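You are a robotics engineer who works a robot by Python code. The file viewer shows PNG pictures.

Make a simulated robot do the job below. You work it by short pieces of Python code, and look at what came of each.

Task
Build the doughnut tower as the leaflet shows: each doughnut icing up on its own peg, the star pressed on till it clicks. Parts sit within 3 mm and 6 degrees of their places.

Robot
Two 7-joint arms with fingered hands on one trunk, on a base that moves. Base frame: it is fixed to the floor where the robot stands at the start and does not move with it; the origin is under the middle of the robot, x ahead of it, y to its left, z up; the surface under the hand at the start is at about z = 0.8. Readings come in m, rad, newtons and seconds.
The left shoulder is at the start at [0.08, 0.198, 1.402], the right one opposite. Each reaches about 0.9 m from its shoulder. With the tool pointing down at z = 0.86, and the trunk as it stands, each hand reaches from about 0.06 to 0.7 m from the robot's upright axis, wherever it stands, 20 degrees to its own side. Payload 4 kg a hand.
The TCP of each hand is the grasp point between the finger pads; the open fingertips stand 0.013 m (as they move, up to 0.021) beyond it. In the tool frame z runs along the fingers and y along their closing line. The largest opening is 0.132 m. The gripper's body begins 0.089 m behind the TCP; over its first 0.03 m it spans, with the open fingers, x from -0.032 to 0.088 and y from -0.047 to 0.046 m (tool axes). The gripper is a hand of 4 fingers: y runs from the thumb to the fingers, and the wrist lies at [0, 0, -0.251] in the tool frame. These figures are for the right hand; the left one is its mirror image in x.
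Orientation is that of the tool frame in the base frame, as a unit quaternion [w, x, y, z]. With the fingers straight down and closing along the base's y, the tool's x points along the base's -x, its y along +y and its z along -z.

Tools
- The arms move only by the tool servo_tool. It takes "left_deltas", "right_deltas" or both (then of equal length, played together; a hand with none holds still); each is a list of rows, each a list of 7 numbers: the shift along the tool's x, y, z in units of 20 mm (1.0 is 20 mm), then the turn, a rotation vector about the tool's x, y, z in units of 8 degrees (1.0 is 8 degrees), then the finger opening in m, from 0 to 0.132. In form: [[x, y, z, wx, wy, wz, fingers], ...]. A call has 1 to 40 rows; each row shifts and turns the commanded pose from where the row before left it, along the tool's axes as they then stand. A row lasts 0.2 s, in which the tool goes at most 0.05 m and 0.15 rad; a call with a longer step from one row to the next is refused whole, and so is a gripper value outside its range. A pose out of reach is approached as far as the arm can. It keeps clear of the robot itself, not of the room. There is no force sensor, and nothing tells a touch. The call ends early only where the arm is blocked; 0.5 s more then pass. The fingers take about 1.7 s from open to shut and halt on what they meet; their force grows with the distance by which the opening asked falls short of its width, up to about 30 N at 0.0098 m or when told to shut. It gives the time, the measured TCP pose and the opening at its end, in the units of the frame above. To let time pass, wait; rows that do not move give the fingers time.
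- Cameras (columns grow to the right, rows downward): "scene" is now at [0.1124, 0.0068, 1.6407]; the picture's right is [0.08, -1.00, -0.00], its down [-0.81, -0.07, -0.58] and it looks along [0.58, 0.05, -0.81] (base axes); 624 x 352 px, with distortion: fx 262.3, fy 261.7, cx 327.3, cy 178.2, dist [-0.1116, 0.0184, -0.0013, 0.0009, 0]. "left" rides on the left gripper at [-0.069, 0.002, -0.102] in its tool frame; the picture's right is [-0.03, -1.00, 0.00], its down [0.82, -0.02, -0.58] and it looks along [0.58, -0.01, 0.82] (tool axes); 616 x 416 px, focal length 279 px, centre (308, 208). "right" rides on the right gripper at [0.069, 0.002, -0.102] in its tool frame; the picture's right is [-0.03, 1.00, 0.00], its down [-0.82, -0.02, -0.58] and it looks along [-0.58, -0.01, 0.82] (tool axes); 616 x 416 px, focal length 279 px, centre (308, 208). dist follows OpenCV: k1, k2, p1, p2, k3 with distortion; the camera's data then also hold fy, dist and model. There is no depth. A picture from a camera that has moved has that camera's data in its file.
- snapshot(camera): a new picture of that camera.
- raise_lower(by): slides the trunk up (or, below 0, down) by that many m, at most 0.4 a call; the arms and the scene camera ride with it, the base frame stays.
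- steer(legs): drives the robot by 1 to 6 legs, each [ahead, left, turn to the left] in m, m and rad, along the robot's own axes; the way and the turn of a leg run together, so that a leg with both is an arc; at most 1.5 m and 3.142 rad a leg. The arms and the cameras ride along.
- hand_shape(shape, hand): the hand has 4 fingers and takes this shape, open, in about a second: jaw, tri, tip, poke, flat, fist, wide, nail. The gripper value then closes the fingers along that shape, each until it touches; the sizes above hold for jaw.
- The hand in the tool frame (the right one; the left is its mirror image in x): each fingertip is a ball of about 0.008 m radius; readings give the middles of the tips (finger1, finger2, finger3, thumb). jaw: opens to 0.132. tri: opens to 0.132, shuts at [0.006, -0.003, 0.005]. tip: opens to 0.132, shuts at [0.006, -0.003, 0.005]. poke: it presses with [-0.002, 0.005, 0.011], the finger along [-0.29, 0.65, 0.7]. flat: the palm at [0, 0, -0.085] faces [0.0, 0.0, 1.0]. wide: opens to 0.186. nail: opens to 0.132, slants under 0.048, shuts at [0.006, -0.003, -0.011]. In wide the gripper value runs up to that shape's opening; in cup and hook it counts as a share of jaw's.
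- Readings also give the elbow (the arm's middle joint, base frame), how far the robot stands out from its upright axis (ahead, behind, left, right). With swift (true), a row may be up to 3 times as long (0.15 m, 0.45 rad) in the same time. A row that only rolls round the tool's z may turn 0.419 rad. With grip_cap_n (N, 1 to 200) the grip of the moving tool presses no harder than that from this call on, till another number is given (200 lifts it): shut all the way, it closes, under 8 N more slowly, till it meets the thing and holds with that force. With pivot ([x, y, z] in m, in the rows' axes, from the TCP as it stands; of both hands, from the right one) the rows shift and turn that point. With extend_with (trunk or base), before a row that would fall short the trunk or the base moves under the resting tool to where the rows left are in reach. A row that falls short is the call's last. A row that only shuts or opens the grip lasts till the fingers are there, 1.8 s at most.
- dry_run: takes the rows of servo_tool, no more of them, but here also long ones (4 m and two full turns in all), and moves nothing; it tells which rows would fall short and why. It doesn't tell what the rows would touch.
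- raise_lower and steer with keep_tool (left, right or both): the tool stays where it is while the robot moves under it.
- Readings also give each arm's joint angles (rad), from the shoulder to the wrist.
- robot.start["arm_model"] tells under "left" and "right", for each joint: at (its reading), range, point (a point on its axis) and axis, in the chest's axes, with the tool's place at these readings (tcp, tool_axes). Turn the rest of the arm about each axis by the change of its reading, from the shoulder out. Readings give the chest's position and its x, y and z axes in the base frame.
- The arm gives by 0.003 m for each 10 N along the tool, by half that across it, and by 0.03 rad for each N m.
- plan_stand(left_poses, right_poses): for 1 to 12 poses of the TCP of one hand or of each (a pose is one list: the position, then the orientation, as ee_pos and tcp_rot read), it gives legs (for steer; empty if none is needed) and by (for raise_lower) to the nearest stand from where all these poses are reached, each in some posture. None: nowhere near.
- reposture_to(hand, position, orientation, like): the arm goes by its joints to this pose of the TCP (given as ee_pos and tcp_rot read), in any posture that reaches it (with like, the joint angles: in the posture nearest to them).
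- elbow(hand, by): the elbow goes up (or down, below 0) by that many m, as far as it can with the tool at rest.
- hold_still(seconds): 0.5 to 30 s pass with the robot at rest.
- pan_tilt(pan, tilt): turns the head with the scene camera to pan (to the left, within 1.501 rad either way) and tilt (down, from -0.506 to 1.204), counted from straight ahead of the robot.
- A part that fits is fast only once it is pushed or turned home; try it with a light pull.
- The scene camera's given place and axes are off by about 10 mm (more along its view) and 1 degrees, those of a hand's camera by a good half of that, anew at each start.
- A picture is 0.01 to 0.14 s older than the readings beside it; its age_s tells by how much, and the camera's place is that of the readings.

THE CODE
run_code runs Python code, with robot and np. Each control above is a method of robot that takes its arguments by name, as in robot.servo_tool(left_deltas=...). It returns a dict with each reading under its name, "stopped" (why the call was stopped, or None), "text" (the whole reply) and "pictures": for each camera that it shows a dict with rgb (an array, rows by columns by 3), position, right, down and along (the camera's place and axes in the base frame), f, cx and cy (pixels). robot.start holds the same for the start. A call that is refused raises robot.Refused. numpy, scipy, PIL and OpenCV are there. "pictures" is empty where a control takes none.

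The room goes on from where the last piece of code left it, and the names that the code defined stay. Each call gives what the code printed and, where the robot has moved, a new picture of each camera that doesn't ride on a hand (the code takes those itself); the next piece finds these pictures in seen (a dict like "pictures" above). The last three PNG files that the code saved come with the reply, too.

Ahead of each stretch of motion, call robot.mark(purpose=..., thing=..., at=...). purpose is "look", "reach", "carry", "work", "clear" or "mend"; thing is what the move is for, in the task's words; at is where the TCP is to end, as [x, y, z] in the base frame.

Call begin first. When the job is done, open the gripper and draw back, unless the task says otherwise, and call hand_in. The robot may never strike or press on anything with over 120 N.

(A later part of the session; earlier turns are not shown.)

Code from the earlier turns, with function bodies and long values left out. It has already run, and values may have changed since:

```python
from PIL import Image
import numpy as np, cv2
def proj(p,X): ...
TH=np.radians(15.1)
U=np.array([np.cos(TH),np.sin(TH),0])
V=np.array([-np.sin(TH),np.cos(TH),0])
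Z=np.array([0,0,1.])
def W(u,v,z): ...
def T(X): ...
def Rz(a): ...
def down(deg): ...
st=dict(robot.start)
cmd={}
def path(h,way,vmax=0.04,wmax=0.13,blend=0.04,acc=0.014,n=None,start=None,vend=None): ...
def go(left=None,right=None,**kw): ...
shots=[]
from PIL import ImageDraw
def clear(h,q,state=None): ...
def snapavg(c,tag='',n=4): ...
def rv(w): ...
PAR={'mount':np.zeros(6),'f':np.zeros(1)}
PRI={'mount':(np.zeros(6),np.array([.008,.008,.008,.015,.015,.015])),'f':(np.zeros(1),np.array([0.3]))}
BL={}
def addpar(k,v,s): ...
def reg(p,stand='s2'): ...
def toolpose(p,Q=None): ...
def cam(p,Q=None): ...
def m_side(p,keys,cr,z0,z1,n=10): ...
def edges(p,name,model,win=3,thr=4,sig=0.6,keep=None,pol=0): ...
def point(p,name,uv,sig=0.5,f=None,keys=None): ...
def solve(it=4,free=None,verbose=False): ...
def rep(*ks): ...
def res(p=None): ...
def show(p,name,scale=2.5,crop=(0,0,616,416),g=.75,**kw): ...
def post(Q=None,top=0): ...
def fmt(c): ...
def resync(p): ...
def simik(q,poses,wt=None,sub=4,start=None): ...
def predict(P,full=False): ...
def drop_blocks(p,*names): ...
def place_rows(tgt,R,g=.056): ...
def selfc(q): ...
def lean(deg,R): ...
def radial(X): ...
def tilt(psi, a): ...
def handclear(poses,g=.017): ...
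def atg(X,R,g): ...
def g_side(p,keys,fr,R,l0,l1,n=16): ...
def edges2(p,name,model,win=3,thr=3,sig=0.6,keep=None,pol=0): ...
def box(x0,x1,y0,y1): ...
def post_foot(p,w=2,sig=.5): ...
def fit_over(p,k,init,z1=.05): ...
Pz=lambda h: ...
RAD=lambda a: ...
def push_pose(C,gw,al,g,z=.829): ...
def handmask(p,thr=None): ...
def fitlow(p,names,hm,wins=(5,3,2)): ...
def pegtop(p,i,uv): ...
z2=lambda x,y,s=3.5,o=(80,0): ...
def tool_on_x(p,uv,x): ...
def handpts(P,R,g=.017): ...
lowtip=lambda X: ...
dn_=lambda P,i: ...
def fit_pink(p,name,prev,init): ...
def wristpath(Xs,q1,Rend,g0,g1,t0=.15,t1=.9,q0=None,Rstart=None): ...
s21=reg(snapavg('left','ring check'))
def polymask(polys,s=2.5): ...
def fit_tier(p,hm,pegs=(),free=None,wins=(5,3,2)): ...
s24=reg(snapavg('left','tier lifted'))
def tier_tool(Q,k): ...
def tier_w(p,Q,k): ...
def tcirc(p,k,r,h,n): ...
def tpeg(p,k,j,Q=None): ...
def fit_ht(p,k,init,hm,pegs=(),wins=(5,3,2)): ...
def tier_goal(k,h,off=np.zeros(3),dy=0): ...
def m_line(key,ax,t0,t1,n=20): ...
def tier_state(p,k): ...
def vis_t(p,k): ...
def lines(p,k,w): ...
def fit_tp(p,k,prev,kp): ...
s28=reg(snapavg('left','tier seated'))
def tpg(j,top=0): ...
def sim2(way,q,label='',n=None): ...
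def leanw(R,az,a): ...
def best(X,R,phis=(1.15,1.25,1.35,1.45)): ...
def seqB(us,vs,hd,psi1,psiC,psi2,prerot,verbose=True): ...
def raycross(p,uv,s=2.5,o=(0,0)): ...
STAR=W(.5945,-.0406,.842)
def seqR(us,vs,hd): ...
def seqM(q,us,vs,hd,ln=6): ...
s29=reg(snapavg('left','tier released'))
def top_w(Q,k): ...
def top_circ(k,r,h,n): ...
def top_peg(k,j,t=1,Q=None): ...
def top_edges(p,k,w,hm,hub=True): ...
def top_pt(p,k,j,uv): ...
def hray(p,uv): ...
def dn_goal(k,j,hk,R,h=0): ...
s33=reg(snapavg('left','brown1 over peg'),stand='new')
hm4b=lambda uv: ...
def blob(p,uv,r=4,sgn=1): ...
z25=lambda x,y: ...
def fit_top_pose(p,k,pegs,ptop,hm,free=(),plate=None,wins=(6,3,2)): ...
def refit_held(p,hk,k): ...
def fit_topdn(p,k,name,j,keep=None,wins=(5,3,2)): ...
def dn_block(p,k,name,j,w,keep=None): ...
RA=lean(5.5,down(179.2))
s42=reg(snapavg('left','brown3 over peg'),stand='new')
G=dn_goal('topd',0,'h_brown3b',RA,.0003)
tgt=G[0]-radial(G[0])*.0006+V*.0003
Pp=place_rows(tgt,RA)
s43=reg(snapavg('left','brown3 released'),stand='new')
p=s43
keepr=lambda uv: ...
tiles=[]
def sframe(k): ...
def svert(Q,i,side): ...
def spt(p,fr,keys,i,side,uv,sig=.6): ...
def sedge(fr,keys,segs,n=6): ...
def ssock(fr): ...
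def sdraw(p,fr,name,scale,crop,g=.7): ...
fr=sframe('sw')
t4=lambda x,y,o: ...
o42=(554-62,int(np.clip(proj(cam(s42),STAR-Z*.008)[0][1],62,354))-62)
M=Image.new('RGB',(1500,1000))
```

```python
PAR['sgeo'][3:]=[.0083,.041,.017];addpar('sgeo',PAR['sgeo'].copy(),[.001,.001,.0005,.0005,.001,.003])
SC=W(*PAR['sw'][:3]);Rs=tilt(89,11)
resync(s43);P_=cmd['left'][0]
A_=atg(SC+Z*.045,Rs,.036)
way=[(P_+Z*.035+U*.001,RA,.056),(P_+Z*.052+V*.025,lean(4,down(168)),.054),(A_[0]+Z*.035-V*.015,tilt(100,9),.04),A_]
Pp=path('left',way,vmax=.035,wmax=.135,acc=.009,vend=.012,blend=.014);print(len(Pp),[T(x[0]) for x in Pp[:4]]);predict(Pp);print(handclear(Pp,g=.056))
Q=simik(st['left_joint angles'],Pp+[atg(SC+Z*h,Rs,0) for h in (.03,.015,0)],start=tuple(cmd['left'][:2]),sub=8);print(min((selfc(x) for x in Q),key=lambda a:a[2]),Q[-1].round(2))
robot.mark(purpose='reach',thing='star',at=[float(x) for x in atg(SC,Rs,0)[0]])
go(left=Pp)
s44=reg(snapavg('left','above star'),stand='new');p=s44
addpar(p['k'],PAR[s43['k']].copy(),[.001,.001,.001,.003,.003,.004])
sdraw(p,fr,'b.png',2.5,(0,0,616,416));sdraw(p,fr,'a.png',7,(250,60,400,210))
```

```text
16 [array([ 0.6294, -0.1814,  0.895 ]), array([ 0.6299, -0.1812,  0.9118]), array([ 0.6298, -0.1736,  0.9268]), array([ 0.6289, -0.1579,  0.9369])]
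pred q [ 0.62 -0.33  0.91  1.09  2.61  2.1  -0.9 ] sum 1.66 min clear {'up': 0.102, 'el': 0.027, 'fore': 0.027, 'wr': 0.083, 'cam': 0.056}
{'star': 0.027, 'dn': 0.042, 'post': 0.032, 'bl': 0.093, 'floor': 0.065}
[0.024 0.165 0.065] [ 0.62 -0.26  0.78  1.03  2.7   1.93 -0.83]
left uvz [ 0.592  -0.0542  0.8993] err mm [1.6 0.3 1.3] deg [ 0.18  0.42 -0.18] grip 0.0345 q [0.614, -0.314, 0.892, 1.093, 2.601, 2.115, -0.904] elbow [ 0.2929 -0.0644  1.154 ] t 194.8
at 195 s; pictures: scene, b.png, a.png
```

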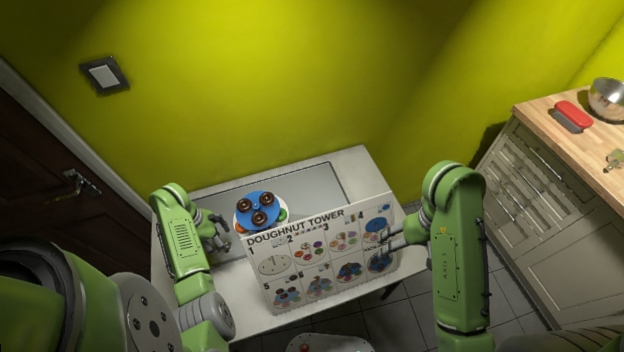

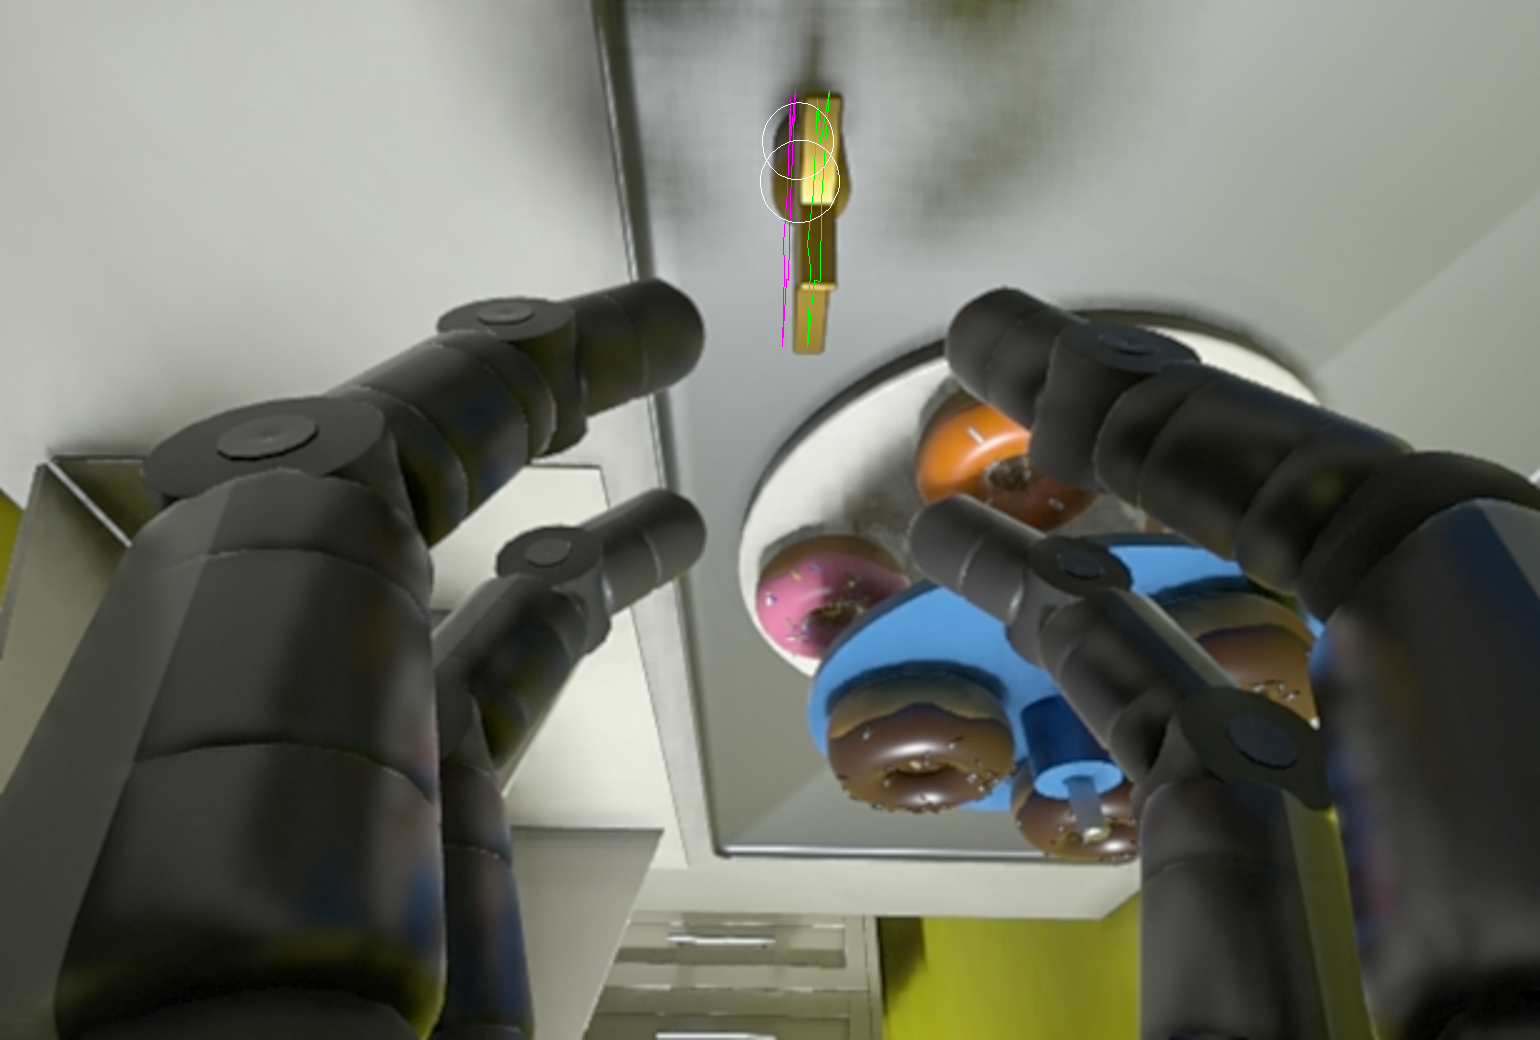

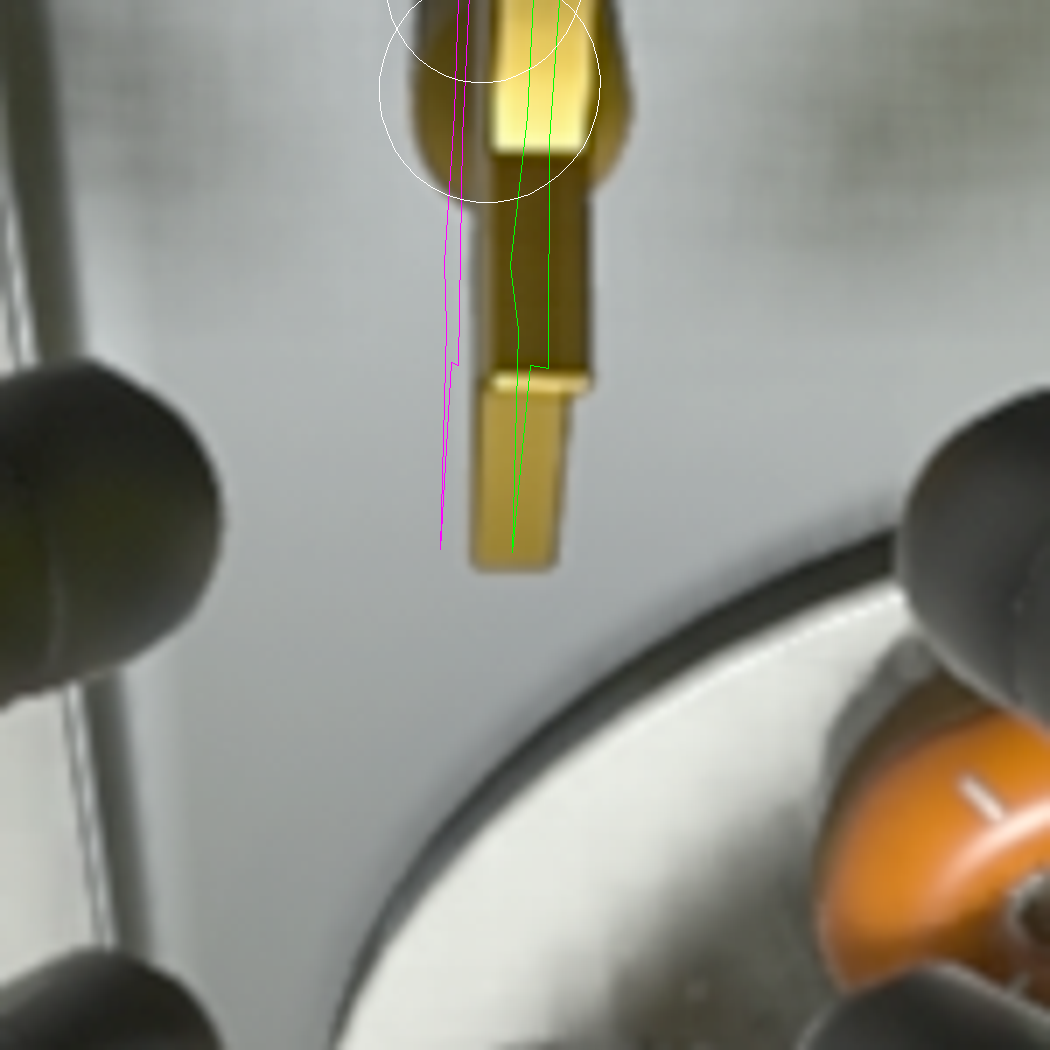

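```python
p=s44
Image.fromarray((255*(p['rgb']/255.)**.7).astype(np.uint8)).crop((295,30,355,150)).resize((600,1200),Image.BICUBIC).save('c.png')
addpar('sw2',PAR['sw']+np.array([.002,0,0,0,0,0]),[.003,.003,.0008,.006,.006,.03]);fr2=sframe('sw2')
z7=lambda x,y:z2(x,y,7,(250,60))
for i,s,uv in ((9,-1,z7(493,152)),(9,1,z7(590,153)),(0,-1,z7(489,384)),(0,1,z7(593,385)),(2,-1,z7(472,566)),(2,1,z7(557,568)),(8,-1,z25(804,95)),(8,1,z25(843,96))): spt(p,fr2,['sw2'],i,s,uv,.7)
solve(3,free=['sw2','sgeo']);rep('sw2');rep('sgeo');res(p)
sdraw(p,fr2,'a.png',8,(270,25,380,155))
```

```text
sw2 [593.1 -38.6 845.2   2.4   5.2  -3.9] +- [0.2 0.3 0.7 5.4 5.8 8.9]
sgeo [25.2 12.8  5.7  8.3 41.  17. ] +- [0.1 0.1 0.2 0.5 1.  3. ]
{(86, 'sv9_-1'): (1, 0.33), (86, 'sv9_1'): (1, 0.47), (86, 'sv0_-1'): (1, 0.49), (86, 'sv0_1'): (1, 0.28), (86, 'sv2_-1'): (1, 0.36), (86, 'sv2_1'): (1, 0.57), (86, 'sv8_-1'): (1, 0.46), (86, 'sv8_1'): (1, 0.32)}
at 195 s; pictures: c.png, a.png
```

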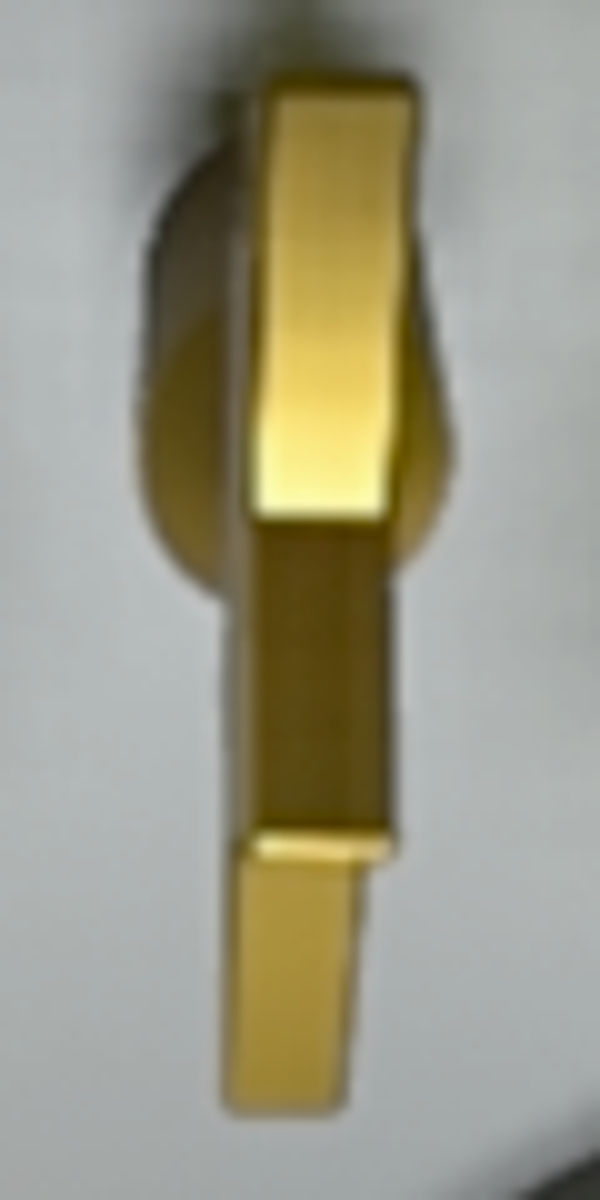

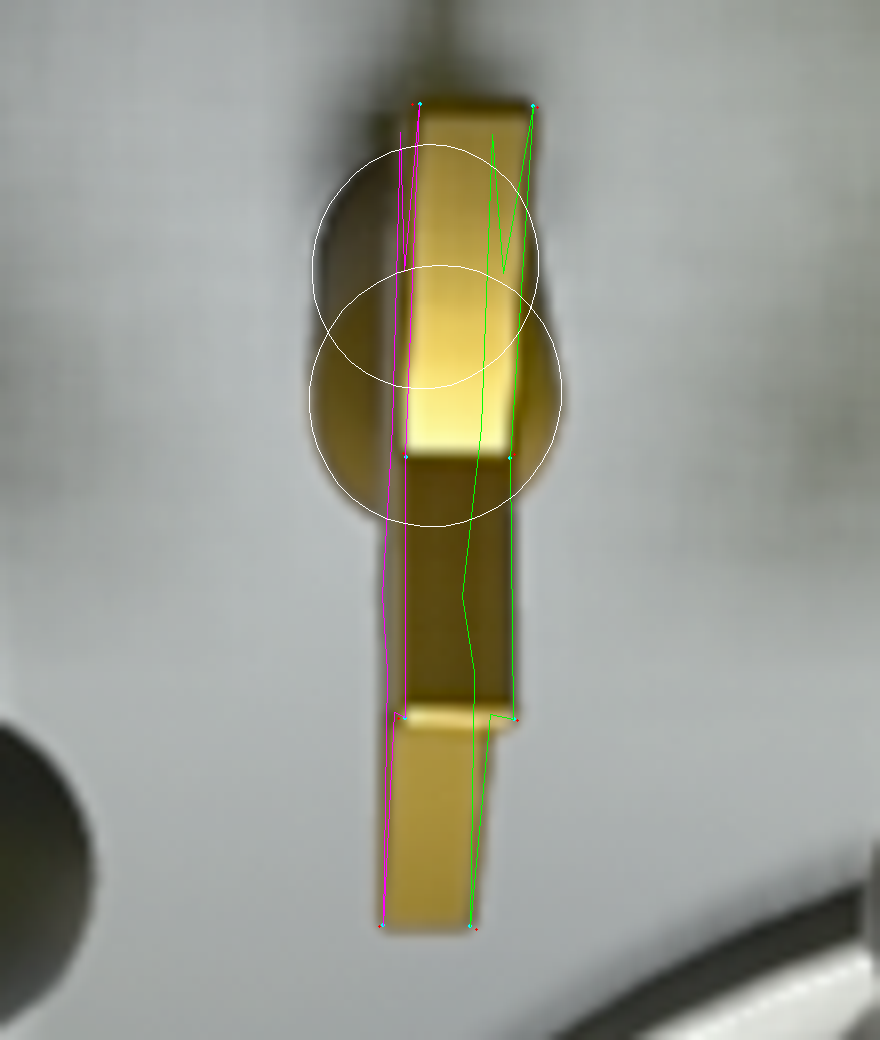

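```python
resync(s44);SC=W(*PAR['sw2'][:3]);Rs=tilt(89.8,11)
Pg=atg(SC-Z*.002-V*.0005-U*.0005,Rs,.018)
Pp=path('left',[(Pg[0]+Z*.028,Rs,.026),Pg],vmax=.014,acc=.005,vend=.004,blend=.006);predict(Pp)
go(left=Pp)
s45=reg(snapavg('left','around star'),stand='new');p=s45
addpar(p['k'],PAR[s44['k']].copy(),[.001,.001,.001,.003,.003,.004])
sdraw(p,fr2,'b.png',2.5,(0,0,616,416));sdraw(p,fr2,'a.png',6,(245,50,405,240))
```

```text
pred q [ 0.61 -0.25  0.76  1.05  2.7   1.93 -0.81] sum 1.55 min clear {'up': 0.161, 'el': 0.099, 'fore': 0.082, 'wr': 0.115, 'cam': 0.174}
left uvz [ 0.5922 -0.0558  0.8502] err mm [-0.3 -0.  -1.3] deg [ 0.19 -0.1  -0.45] grip 0.0186 q [0.611, -0.253, 0.754, 1.049, 2.704, 1.929, -0.813] elbow [ 0.2905 -0.0614  1.1387] t 196.4
at 196 s; pictures: scene, b.png, a.png
```

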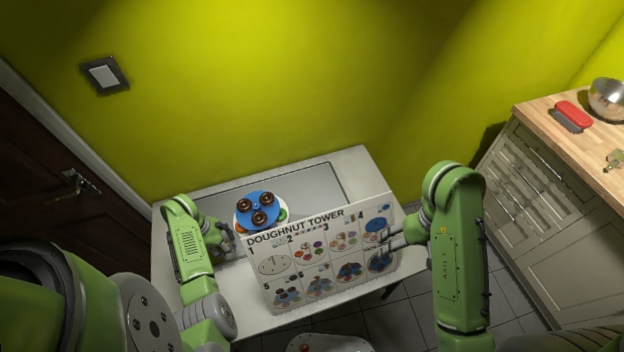

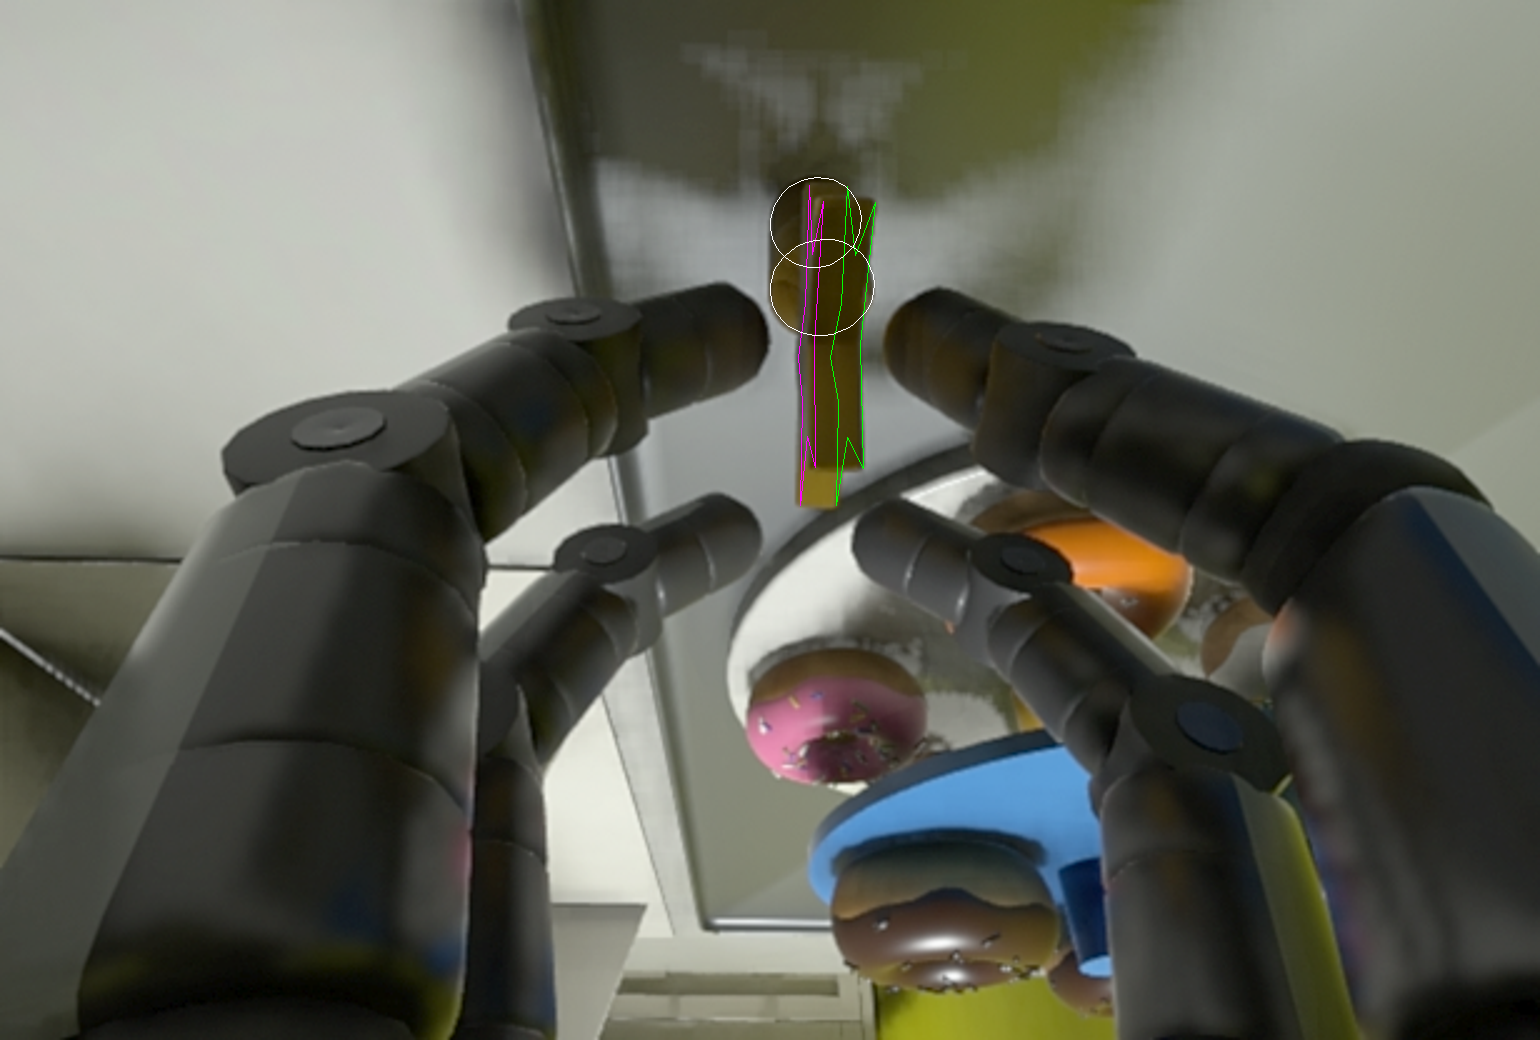

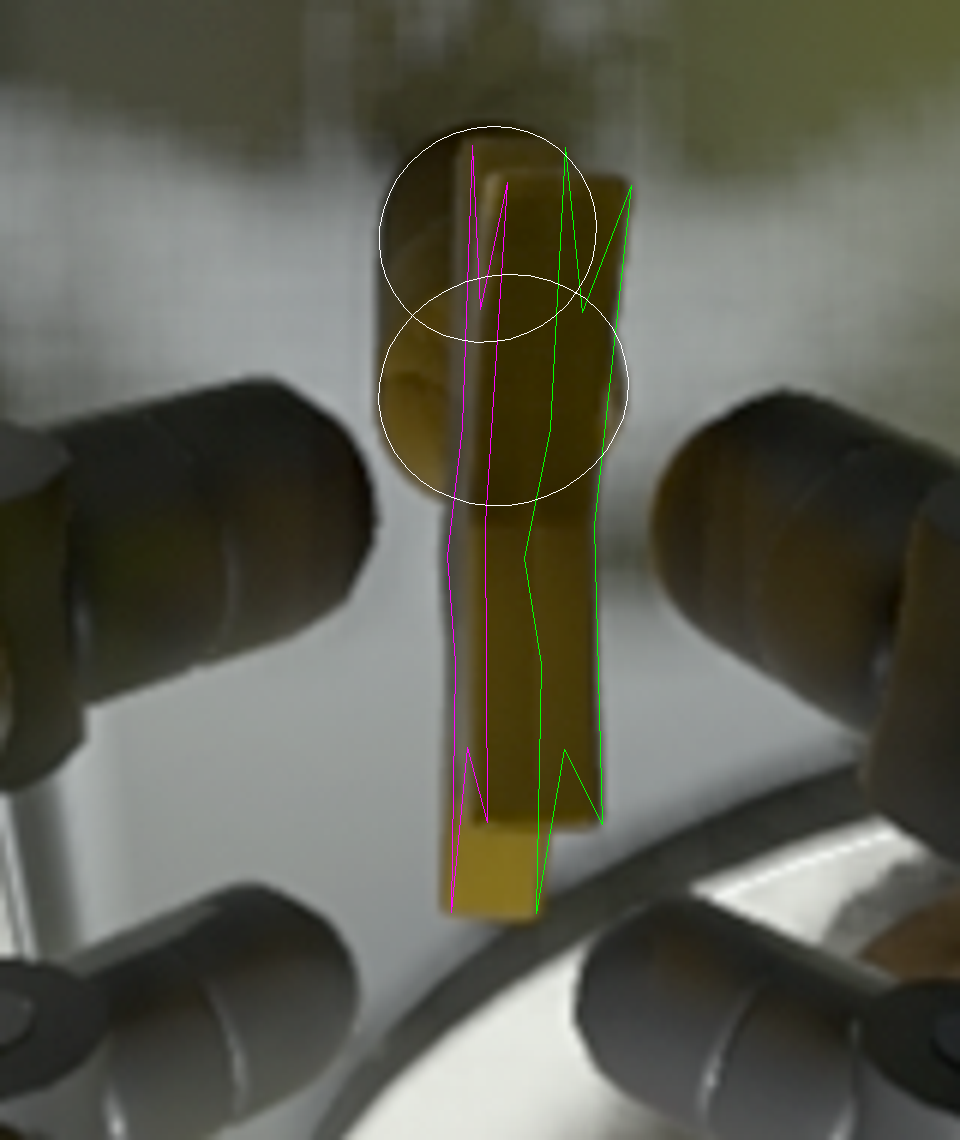

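```python
def sh_frame(p,k):
    def f(Q): P_,R_=toolpose(p,Q);q=Q[k];return P_+R_@q[:3],R_@rv(q[3:])@RS0
    return f
P_,R_=toolpose(s45);o,Rw=fr2(PAR);RS0=R_.T@Rw;sh0=np.r_[R_.T@(o-P_),0,0,0];print((sh0*1000).round(1))
def sridge(fr,keys,ids,n=4):
    t=np.linspace(-.55,.55,n)
    def f(Q):
        o,R=fr(Q);return np.concatenate([o+(svert(Q,i,0)+np.outer(t*Q['sgeo'][2]/2,[1,0,0]))@R.T for i in ids])
    o,R=fr(PAR);N=len(ids)*n
    return keys+['sgeo'],f,np.tile(R[:,1],(N,1)),np.tile(R[:,0],(N,1))
def sedge(fr,keys,segs,n=6):
    t=np.linspace(.15,.85,n)
    def f(Q):
        o,R=fr(Q);return np.concatenate([o+(np.outer(1-t,svert(Q,i,s))+np.outer(t,svert(Q,(i+1)%10,s)))@R.T for i,s in segs])
    o,R=fr(PAR);tt=np.concatenate([np.tile(R@(svert(PAR,(i+1)%10,s)-svert(PAR,i,s)),(n,1)) for i,s in segs]);tt/=np.linalg.norm(tt,axis=1)[:,None]
    return keys+['sgeo'],f,np.tile(R[:,0],(len(tt),1)),tt
def star_edges(p,k,w,ids=(6,8,9,0,2)):
    fr_=sh_frame(p,k)
    for i in ids: edges2(p,k+'r%d'%i,sridge(fr_,[k],[i]),w,thr=1.5,sig=.6)
    edges2(p,k+'right',sedge(fr_,[k],[(8,1),(9,1)]),min(w,3),thr=2,sig=.8,keep=lambda uv:(uv[:,1]<100)|(uv[:,1]>152));edges2(p,k+'right2',sedge(fr_,[k],[(1,1)]),min(w,3),thr=2,sig=.8,keep=lambda uv:uv[:,1]>190)
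    edges2(p,k+'left',sedge(fr_,[k],[(2,-1),(3,-1)]),min(w,3),thr=2,sig=.8,keep=lambda uv:uv[:,1]>156)
    edges2(p,k+'sock',g_side(p,[k,'sgeo'],ssock(fr_),PAR['sgeo'][3],.001,.018,10),min(w,3),thr=2,sig=.8,keep=lambda uv:(uv[:,0]<318)&(uv[:,1]<112))
PAR['sgeo'][2]=.0063;PRI['sgeo']=(PAR['sgeo'].copy(),np.array([.0003,.0003,.0005,.0003,.001,.003]))
addpar('sh0',sh0,[.001,.001,.001,.004,.004,.01])
for w in (3,2): star_edges(s45,'sh0',w);solve(2,free=['sh0','sgeo'])
rep('sh0');rep('sgeo');res(s45)
print({n:b['fun'](PAR).mean().round(2) for (i,n),b in BL.items() if i==s45['id']})
sdraw(s45,sh_frame(s45,'sh0'),'a.png',6,(265,55,385,220),g=.5)
resync(s45);P_,R_=cmd['left'][:2];Pc=P_+R_@np.array([0,PAR['sh0'][1],0])
robot.mark(purpose='carry',thing='star',at=[float(x) for x in atg(post(top=1)+Z*.024,Rs,0)[0]])
go(left=[(Pc,R_,.01),(Pc,R_,0.0)]+[(Pc+Z*h,R_,0.0) for h in (.003,.009,.017,.025,.03)],grip_cap_n=25);print(st['left_fingertips'])
s46=reg(snapavg('left','star lifted'),stand='new');p=s46
addpar('sh1',PAR['sh0'].copy(),[.003,.002,.003,.03,.08,.05])
for w in (5,3,2): star_edges(p,'sh1',w);solve(2,free=['sh1'])
rep('sh1');res(p);sdraw(p,sh_frame(p,'sh1'),'b.png',6,(265,55,385,220),g=.5)
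```

```text
[-18.2  -0.7   2.2   0.    0.    0. ]
sh0 [-18.7  -0.4   1.3   1.8  -1.4   4. ] +- [0.2 0.1 0.4 2.7 2.8 4.9]
sgeo [25.2 12.8  6.1  8.3 41.  17. ] +- [0.1 0.1 0.1 0.3 1.  3. ]
{(87, 'sh0r6'): (4, 0.43), (87, 'sh0r8'): (4, 0.29), (87, 'sh0r9'): (4, 0.63), (87, 'sh0r0'): (4, 0.78), (87, 'sh0r2'): (4, 0.5), (87, 'sh0right'): (6, 0.2), (87, 'sh0right2'): (3, 0.62), (87, 'sh0left'): (7, 0.46), (87, 'sh0sock'): (10, 0.12)}
{'sh0r6': np.float64(-0.73), 'sh0r8': np.float64(-0.02), 'sh0r9': np.float64(0.65), 'sh0r0': np.float64(-0.39), 'sh0r2': np.float64(0.29), 'sh0right': np.float64(0.04), 'sh0right2': np.float64(-0.67), 'sh0left': np.float64(0.5), 'sh0sock': np.float64(0.15)}
left uvz [ 0.5925 -0.0579  0.8791] err mm [-0.2 -1.9 -1.7] deg [ 0.31 -0.08 -0.16] grip 0.0106 q [0.611, -0.293, 0.831, 1.091, 2.646, 2.037, -0.857] elbow [ 0.2892 -0.0645  1.1465] t 198.7
[[-0.0178, 0.0075, 0.0015], [0.0177, 0.0052, 0.0007], [0.0183, -0.0044, 0.0008], [-0.0179, -0.009, 0.0029]]
sh1 [-18.9  -0.6  -0.4 -20.9   2.9   3.5] +- [0.1 0.1 0.3 3.5 3.6 5.3]
{(88, 'sh1r6'): (4, 0.78), (88, 'sh1r8'): (4, 0.1), (88, 'sh1r9'): (4, 0.68), (88, 'sh1r0'): (4, 0.36), (88, 'sh1r2'): (4, 0.59), (88, 'sh1right'): (6, 0.36), (88, 'sh1right2'): (3, 0.24), (88, 'sh1left'): (7, 0.42), (88, 'sh1sock'): (10, 0.21)}
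at 199 s; pictures: scene, a.png, b.png
```

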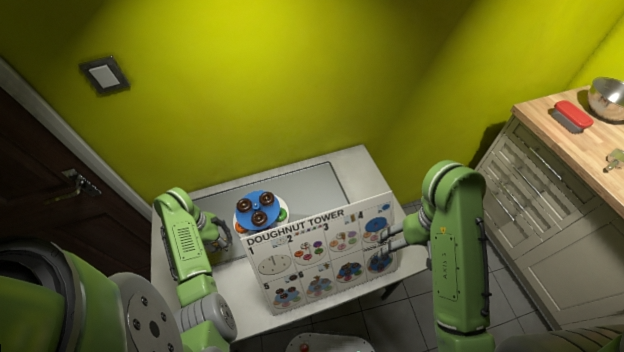

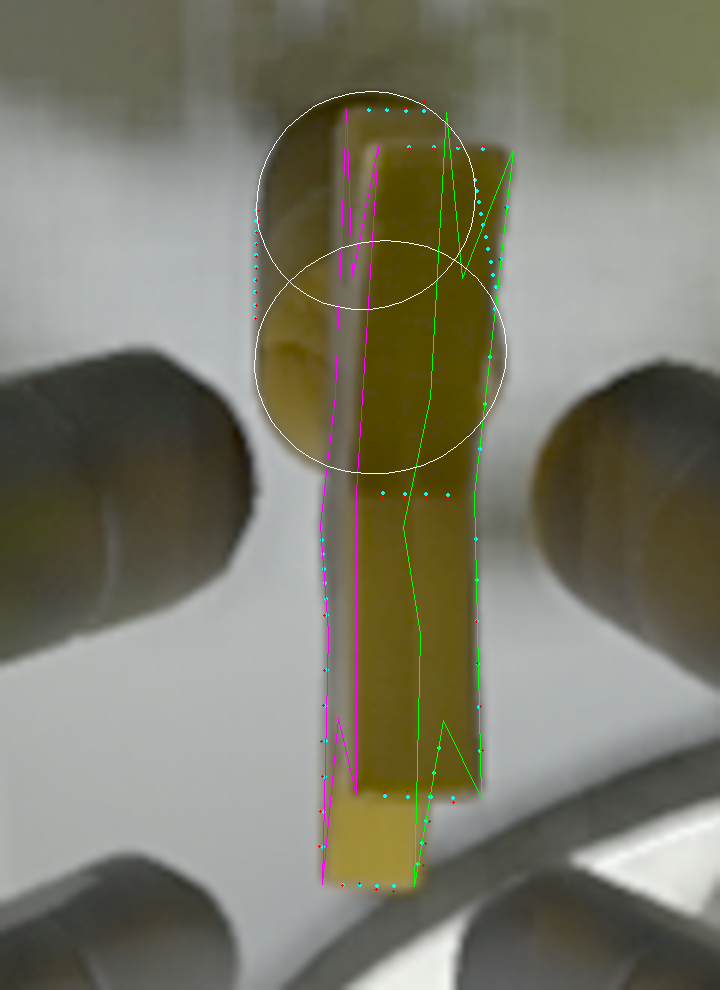

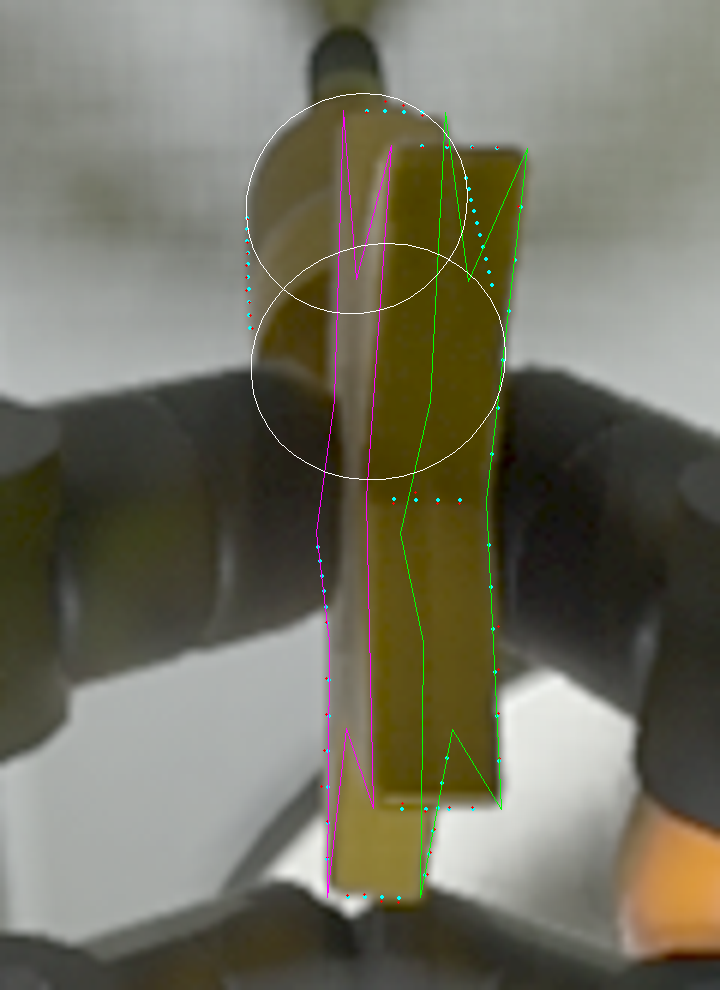

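```python
def star_goal(k,h,off=np.zeros(3)):
    q=PAR[k];Rt=rv(q[3:])@RS0;Rw=Rz(TH+PAR['base'][5]-np.pi);R=Rw@Rt.T
    return post(top=1)+off+Z*(h+PAR['sgeo'][4])-R@q[:3],R,0.0
def star_state(p,k):
    o,Rw=sh_frame(p,k)(PAR);m=o-Rw[:,2]*PAR['sgeo'][4];x=T(Rw[:,0])
    print('mouth - post top mm',(T(m-post(top=1))*1000).round(2),'axis',T(Rw[:,2]).round(4),'yaw err',round(np.degrees(np.arctan2(x[1],x[0])-PAR['base'][5]+np.pi),2));return m
G=star_goal('sh1',.012);P_,R_=cmd['left'][:2];d=(P_-G[0])*[1,1,0];d/=np.linalg.norm(d)
way=[(np.r_[P_[:2],.945]-d*.01,R_,0),(G[0]+d*.06+Z*.012,G[1],0),(G[0]+d*.008+Z*.008,G[1],0),G]
Pp=path('left',way,vmax=.028,acc=.008,vend=.005,blend=.03);predict(Pp)
print([(round(float(np.linalg.norm((x[0]+x[1]@PAR['sh1'][:3]-post())[:2])),3),round(float((x[0]+x[1]@PAR['sh1'][:3])[2]-.041),3)) for x in Pp])
go(left=Pp)
s47=reg(snapavg('left','star over post'),stand='new');p=s47
addpar(p['k'],PAR[s43['k']].copy(),[.0015,.0015,.001,.004,.004,.004])
addpar('sh2',PAR['sh1'].copy(),[.003,.002,.003,.03,.08,.05])
show(p,'b.png',2.5,g=.6,pts=[top_peg('tope',j) for j in range(3)]+[post(top=1)],circs=[(top_w(PAR,'tope')[0],.0791)])
```

```text
pred q [ 0.26 -0.    0.82  0.97  2.58  2.15 -0.55] sum 1.8 min clear {'up': 0.109, 'el': 0.062, 'fore': 0.067, 'wr': 0.101, 'cam': 0.145}
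[(0.165, 0.844), (0.163, 0.86), (0.158, 0.882), (0.145, 0.901), (0.121, 0.912), (0.095, 0.92), (0.069, 0.927), (0.045, 0.929), (0.026, 0.928), (0.011, 0.927), (0.003, 0.922), (0.0, 0.919)]
left uvz [ 0.6731 -0.2027  0.9622] err mm [-1.6 -2.2 -0.9] deg [ 0.42 -0.12  0.  ] grip 0.0106 q [0.257, -0.021, 0.855, 0.951, 2.583, 2.14, -0.538] elbow [ 0.3642 -0.1022  1.1782] t 201.5
at 202 s; pictures: scene, b.png
```

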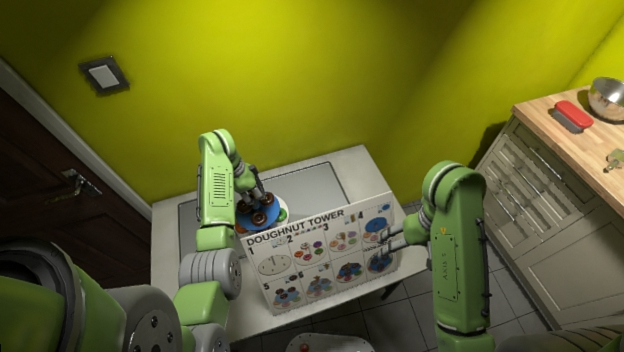

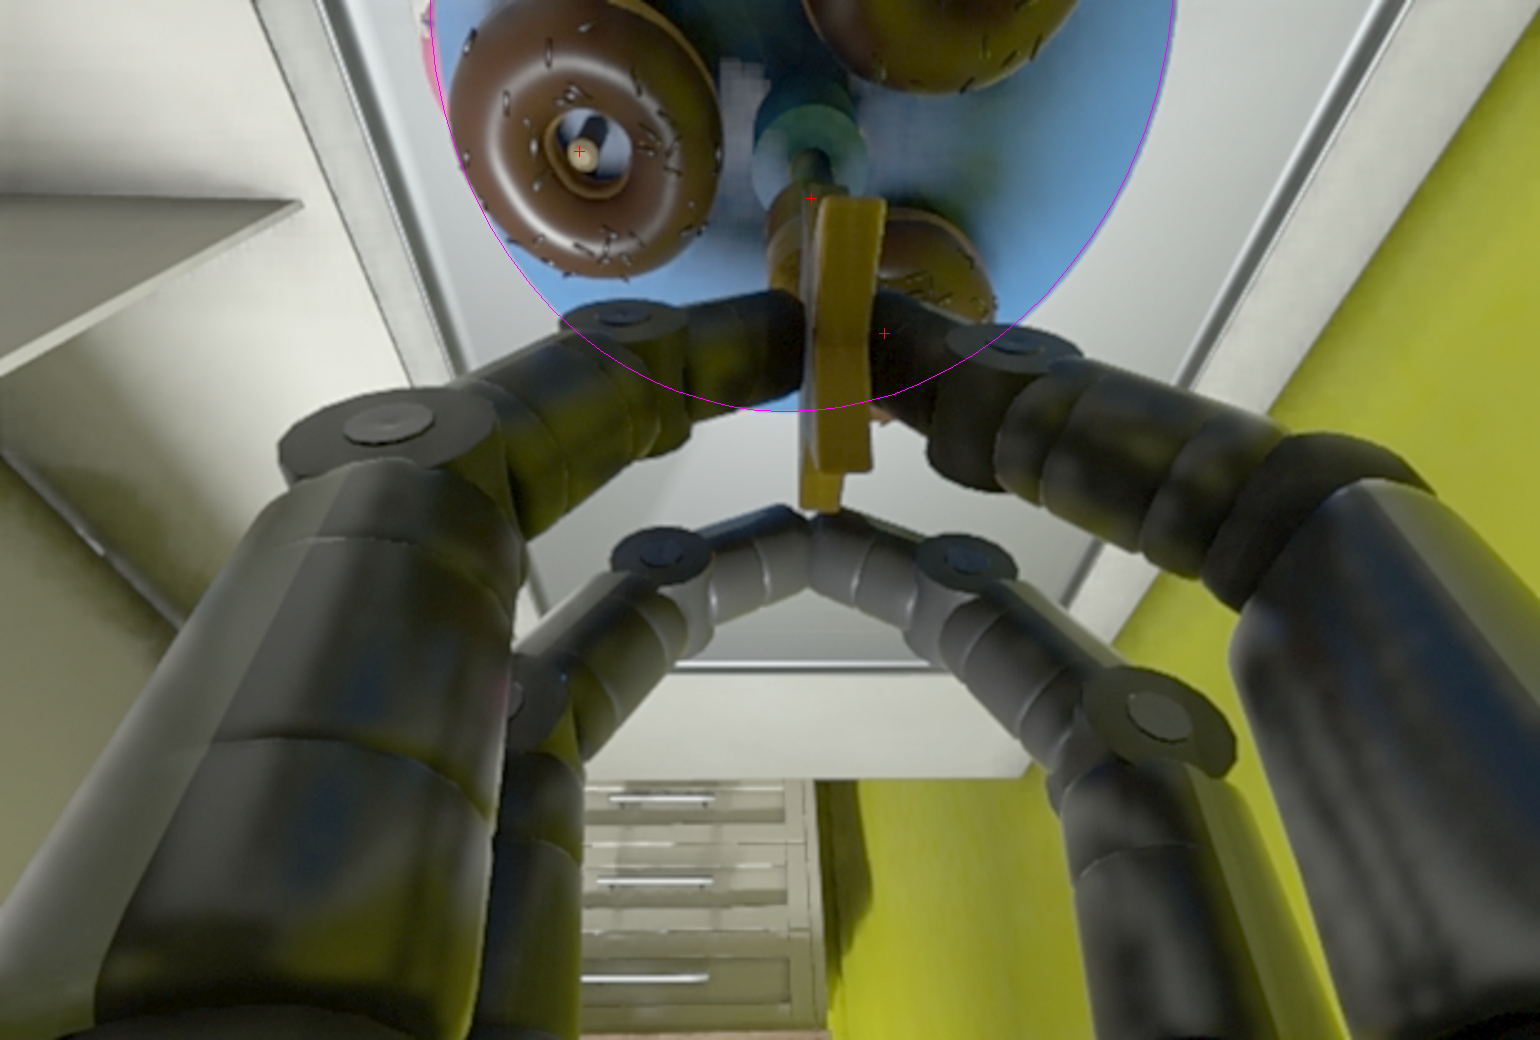

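```python
p=s47
def fit_star_over(p,k,peg0,hubkeep,zs=None):
    top_pt(p,'tope',0,peg0);solve(2,free=[p['k']])
    keepr=lambda uv:((uv[:,1]<122)&((uv[:,0]>380)|(uv[:,1]>88)|(uv[:,1]<8)))
    for w in (4,2.5,2):
        b=PAR['blu'];edges2(p,'toprim',top_circ('tope',b[3],0,150),w,sig=.8,keep=keepr)
        edges2(p,'tophub',top_circ('tope',b[5],b[4],60),min(w,3),thr=2,sig=.6,keep=hubkeep)
        dn_block(p,'tope','o_b3',0,w);dn_block(p,'tope','o_b1c',2,w)
        if zs: edges(p,'postside',m_side(p,['base'],lambda Q:(post(Q),Q['base'][9]),*zs,6),2,thr=2,sig=.6)
        solve(2,free=[p['k']])
    for w in (5,3,2): star_edges(p,k,w,ids=(8,9,0,2));solve(2,free=[k])
    rep(p['k']);rep(k);res(p);star_state(p,k)
fit_star_over(p,'sh2',z25(583,156),lambda uv:uv[:,1]<76,zs=(.0785,.084))
sdraw(p,sh_frame(p,'sh2'),'a.png',7,(260,20,390,215),g=.55)
Image.fromarray((255*(p['rgb']/255.)**.55).astype(np.uint8)).crop((290,30,365,125)).resize((900,1140),Image.BICUBIC).save('c.png')
```

```text
shot89 [-1.1  0.6  0.1 -2.6 -5.3 -1.2] +- [0.2 0.2 0.2 3.  2.  2.5]
sh2 [-18.6  -1.   -0.3 -15.3  13.4  21.5] +- [0.2 0.1 0.3 3.5 6.1 5.1]
{(89, 'tpeg0'): (1, 0.46), (89, 'toprim'): (31, 0.16), (89, 'tophub'): (35, 0.27), (89, 'o_b3'): (57, 0.64), (89, 'o_b1c'): (24, 0.57), (89, 'postside'): (11, 0.32), (89, 'sh2r8'): (4, 0.24), (89, 'sh2r9'): (4, 0.32), (89, 'sh2r0'): (4, 0.45), (89, 'sh2r2'): (4, 0.55), (89, 'sh2right'): (7, 0.47), (89, 'sh2right2'): (3, 0.17), (89, 'sh2left'): (8, 0.48), (89, 'sh2sock'): (10, 0.62)}
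mouth - post top mm [-1.08 -0.8  10.5 ] axis [-0.0149  0.0071  0.9999] yaw err -1.03
at 202 s; pictures: a.png, c.png
```

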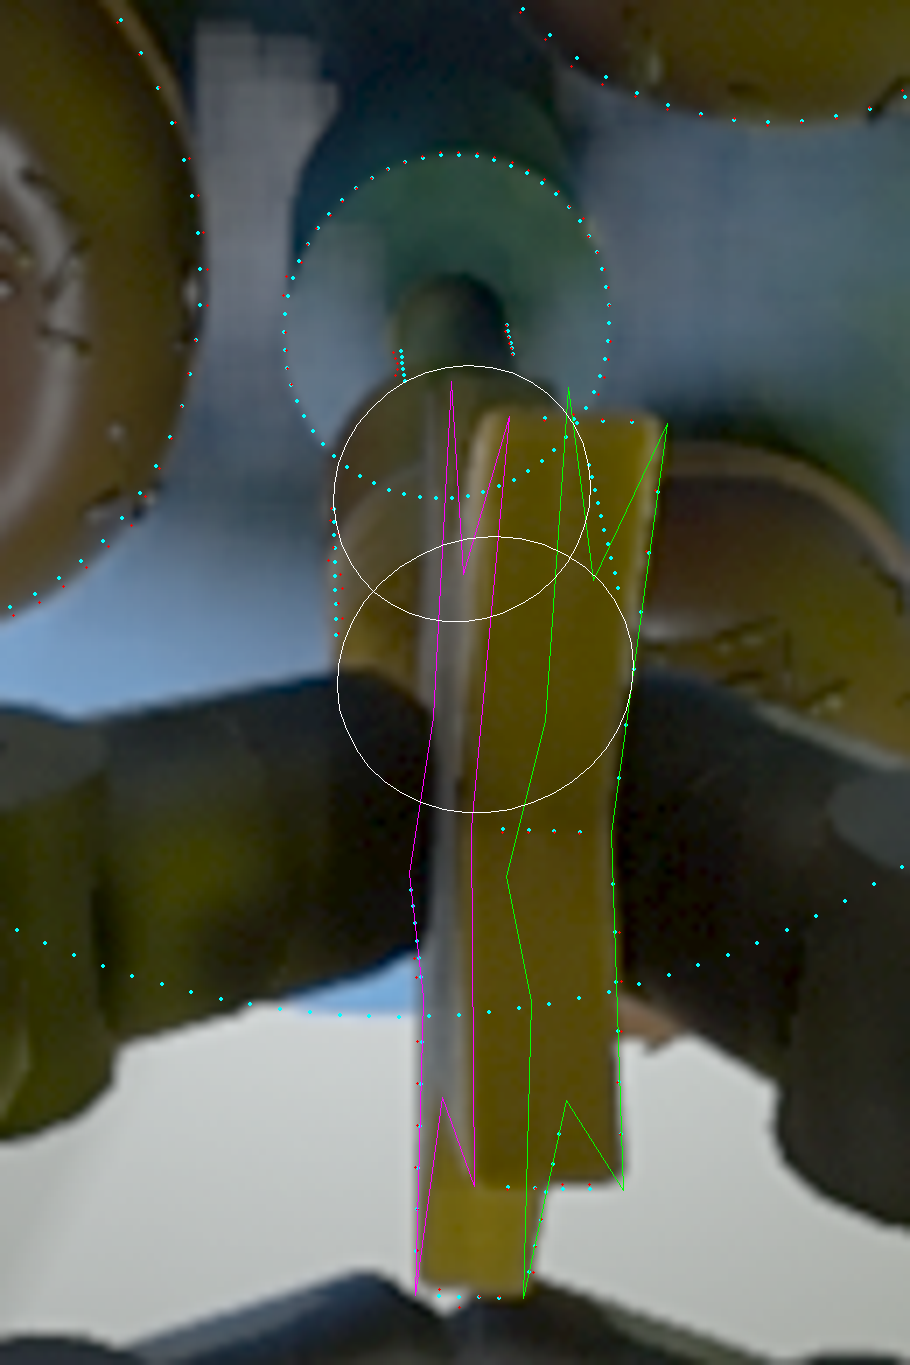

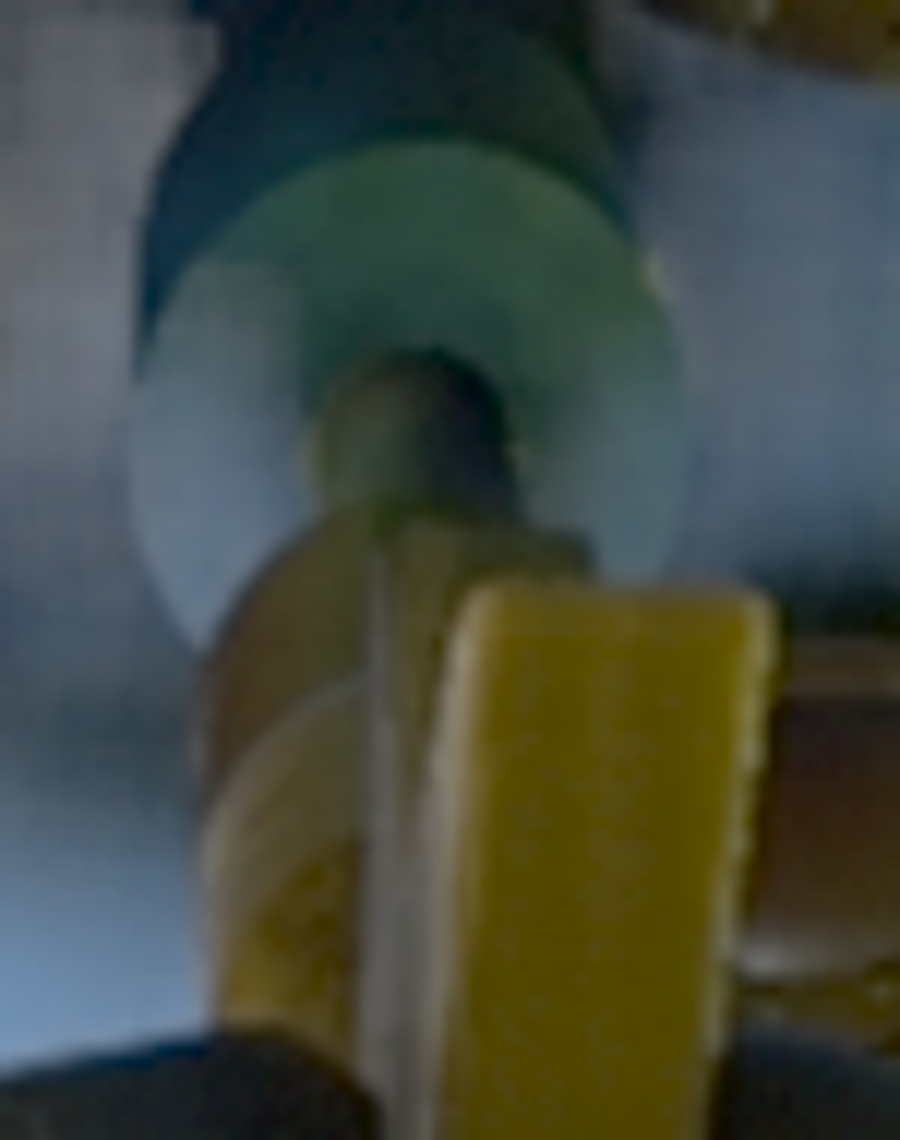

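```python
def gam(p,cr,s,g=.55): return Image.fromarray((255*(p['rgb']/255.)**g).astype(np.uint8)).crop(cr).resize(((cr[2]-cr[0])*s,(cr[3]-cr[1])*s),Image.BICUBIC)
cr=(295,62,365,212);M=Image.new('RGB',(1470,1050))
for i,s in enumerate((s45,s46,s47)): M.paste(gam(s,cr,7),(490*i,0))
d_=ImageDraw.Draw(M)
for y in (70,116,505,880,1000): d_.line([(0,y),(1470,y)],fill='red')
for i in range(3):
    for x in (80,415): d_.line([(490*i+x,0),(490*i+x,400)],fill='red')
M.save('a.png')
star_state(s47,'sh1');star_state(s47,'sh2')
def rowedge(p,x0,x1,y0,y1):
    pr=p['img'][y0:y1,x0:x1].mean(1);g=np.linalg.norm(np.diff(pr,axis=0),axis=1);i=g[1:-1].argmax()+1;return round(y0+.5+i+.5*(g[i-1]-g[i+1])/(g[i-1]-2*g[i]+g[i+1]),2)
def coledge(p,y0,y1,x0,x1):
    pr=p['img'][y0:y1,x0:x1].mean(0);g=np.linalg.norm(np.diff(pr,axis=0),axis=1);i=g[1:-1].argmax()+1;return round(x0+.5+i+.5*(g[i-1]-g[i+1])/(g[i-1]-2*g[i]+g[i+1]),2)
for s in (s45,s46,s47): print('arm',rowedge(s,343,349,75,84),'inner',rowedge(s,332,342,132,143),'top',rowedge(s,339,344,183,193),'far',rowedge(s,324,332,199,208),'| arm right',coledge(s,84,92,346,358),'top right',coledge(s,178,184,341,352),'left',coledge(s,180,198,315,323),'sock',coledge(s,94,104,302,310))
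```

```text
mouth - post top mm [-1.82 -0.04 10.58] axis [-0.0062 -0.0034  1.    ] yaw err -0.07
mouth - post top mm [-1.08 -0.8  10.5 ] axis [-0.0149  0.0071  0.9999] yaw err -1.03
arm 78.89 inner 137.45 top 186.86 far 202.87 | arm right 348.84 top right 344.81 left 317.96 sock 307.22
arm 79.09 inner 138.47 top 189.08 far 205.59 | arm right 351.31 top right 347.75 left 319.61 sock 305.69
arm 79.1 inner 138.47 top 188.76 far 205.64 | arm right 353.45 top right 348.14 left 319.07 sock 306.26
at 202 s; pictures: a.png
```

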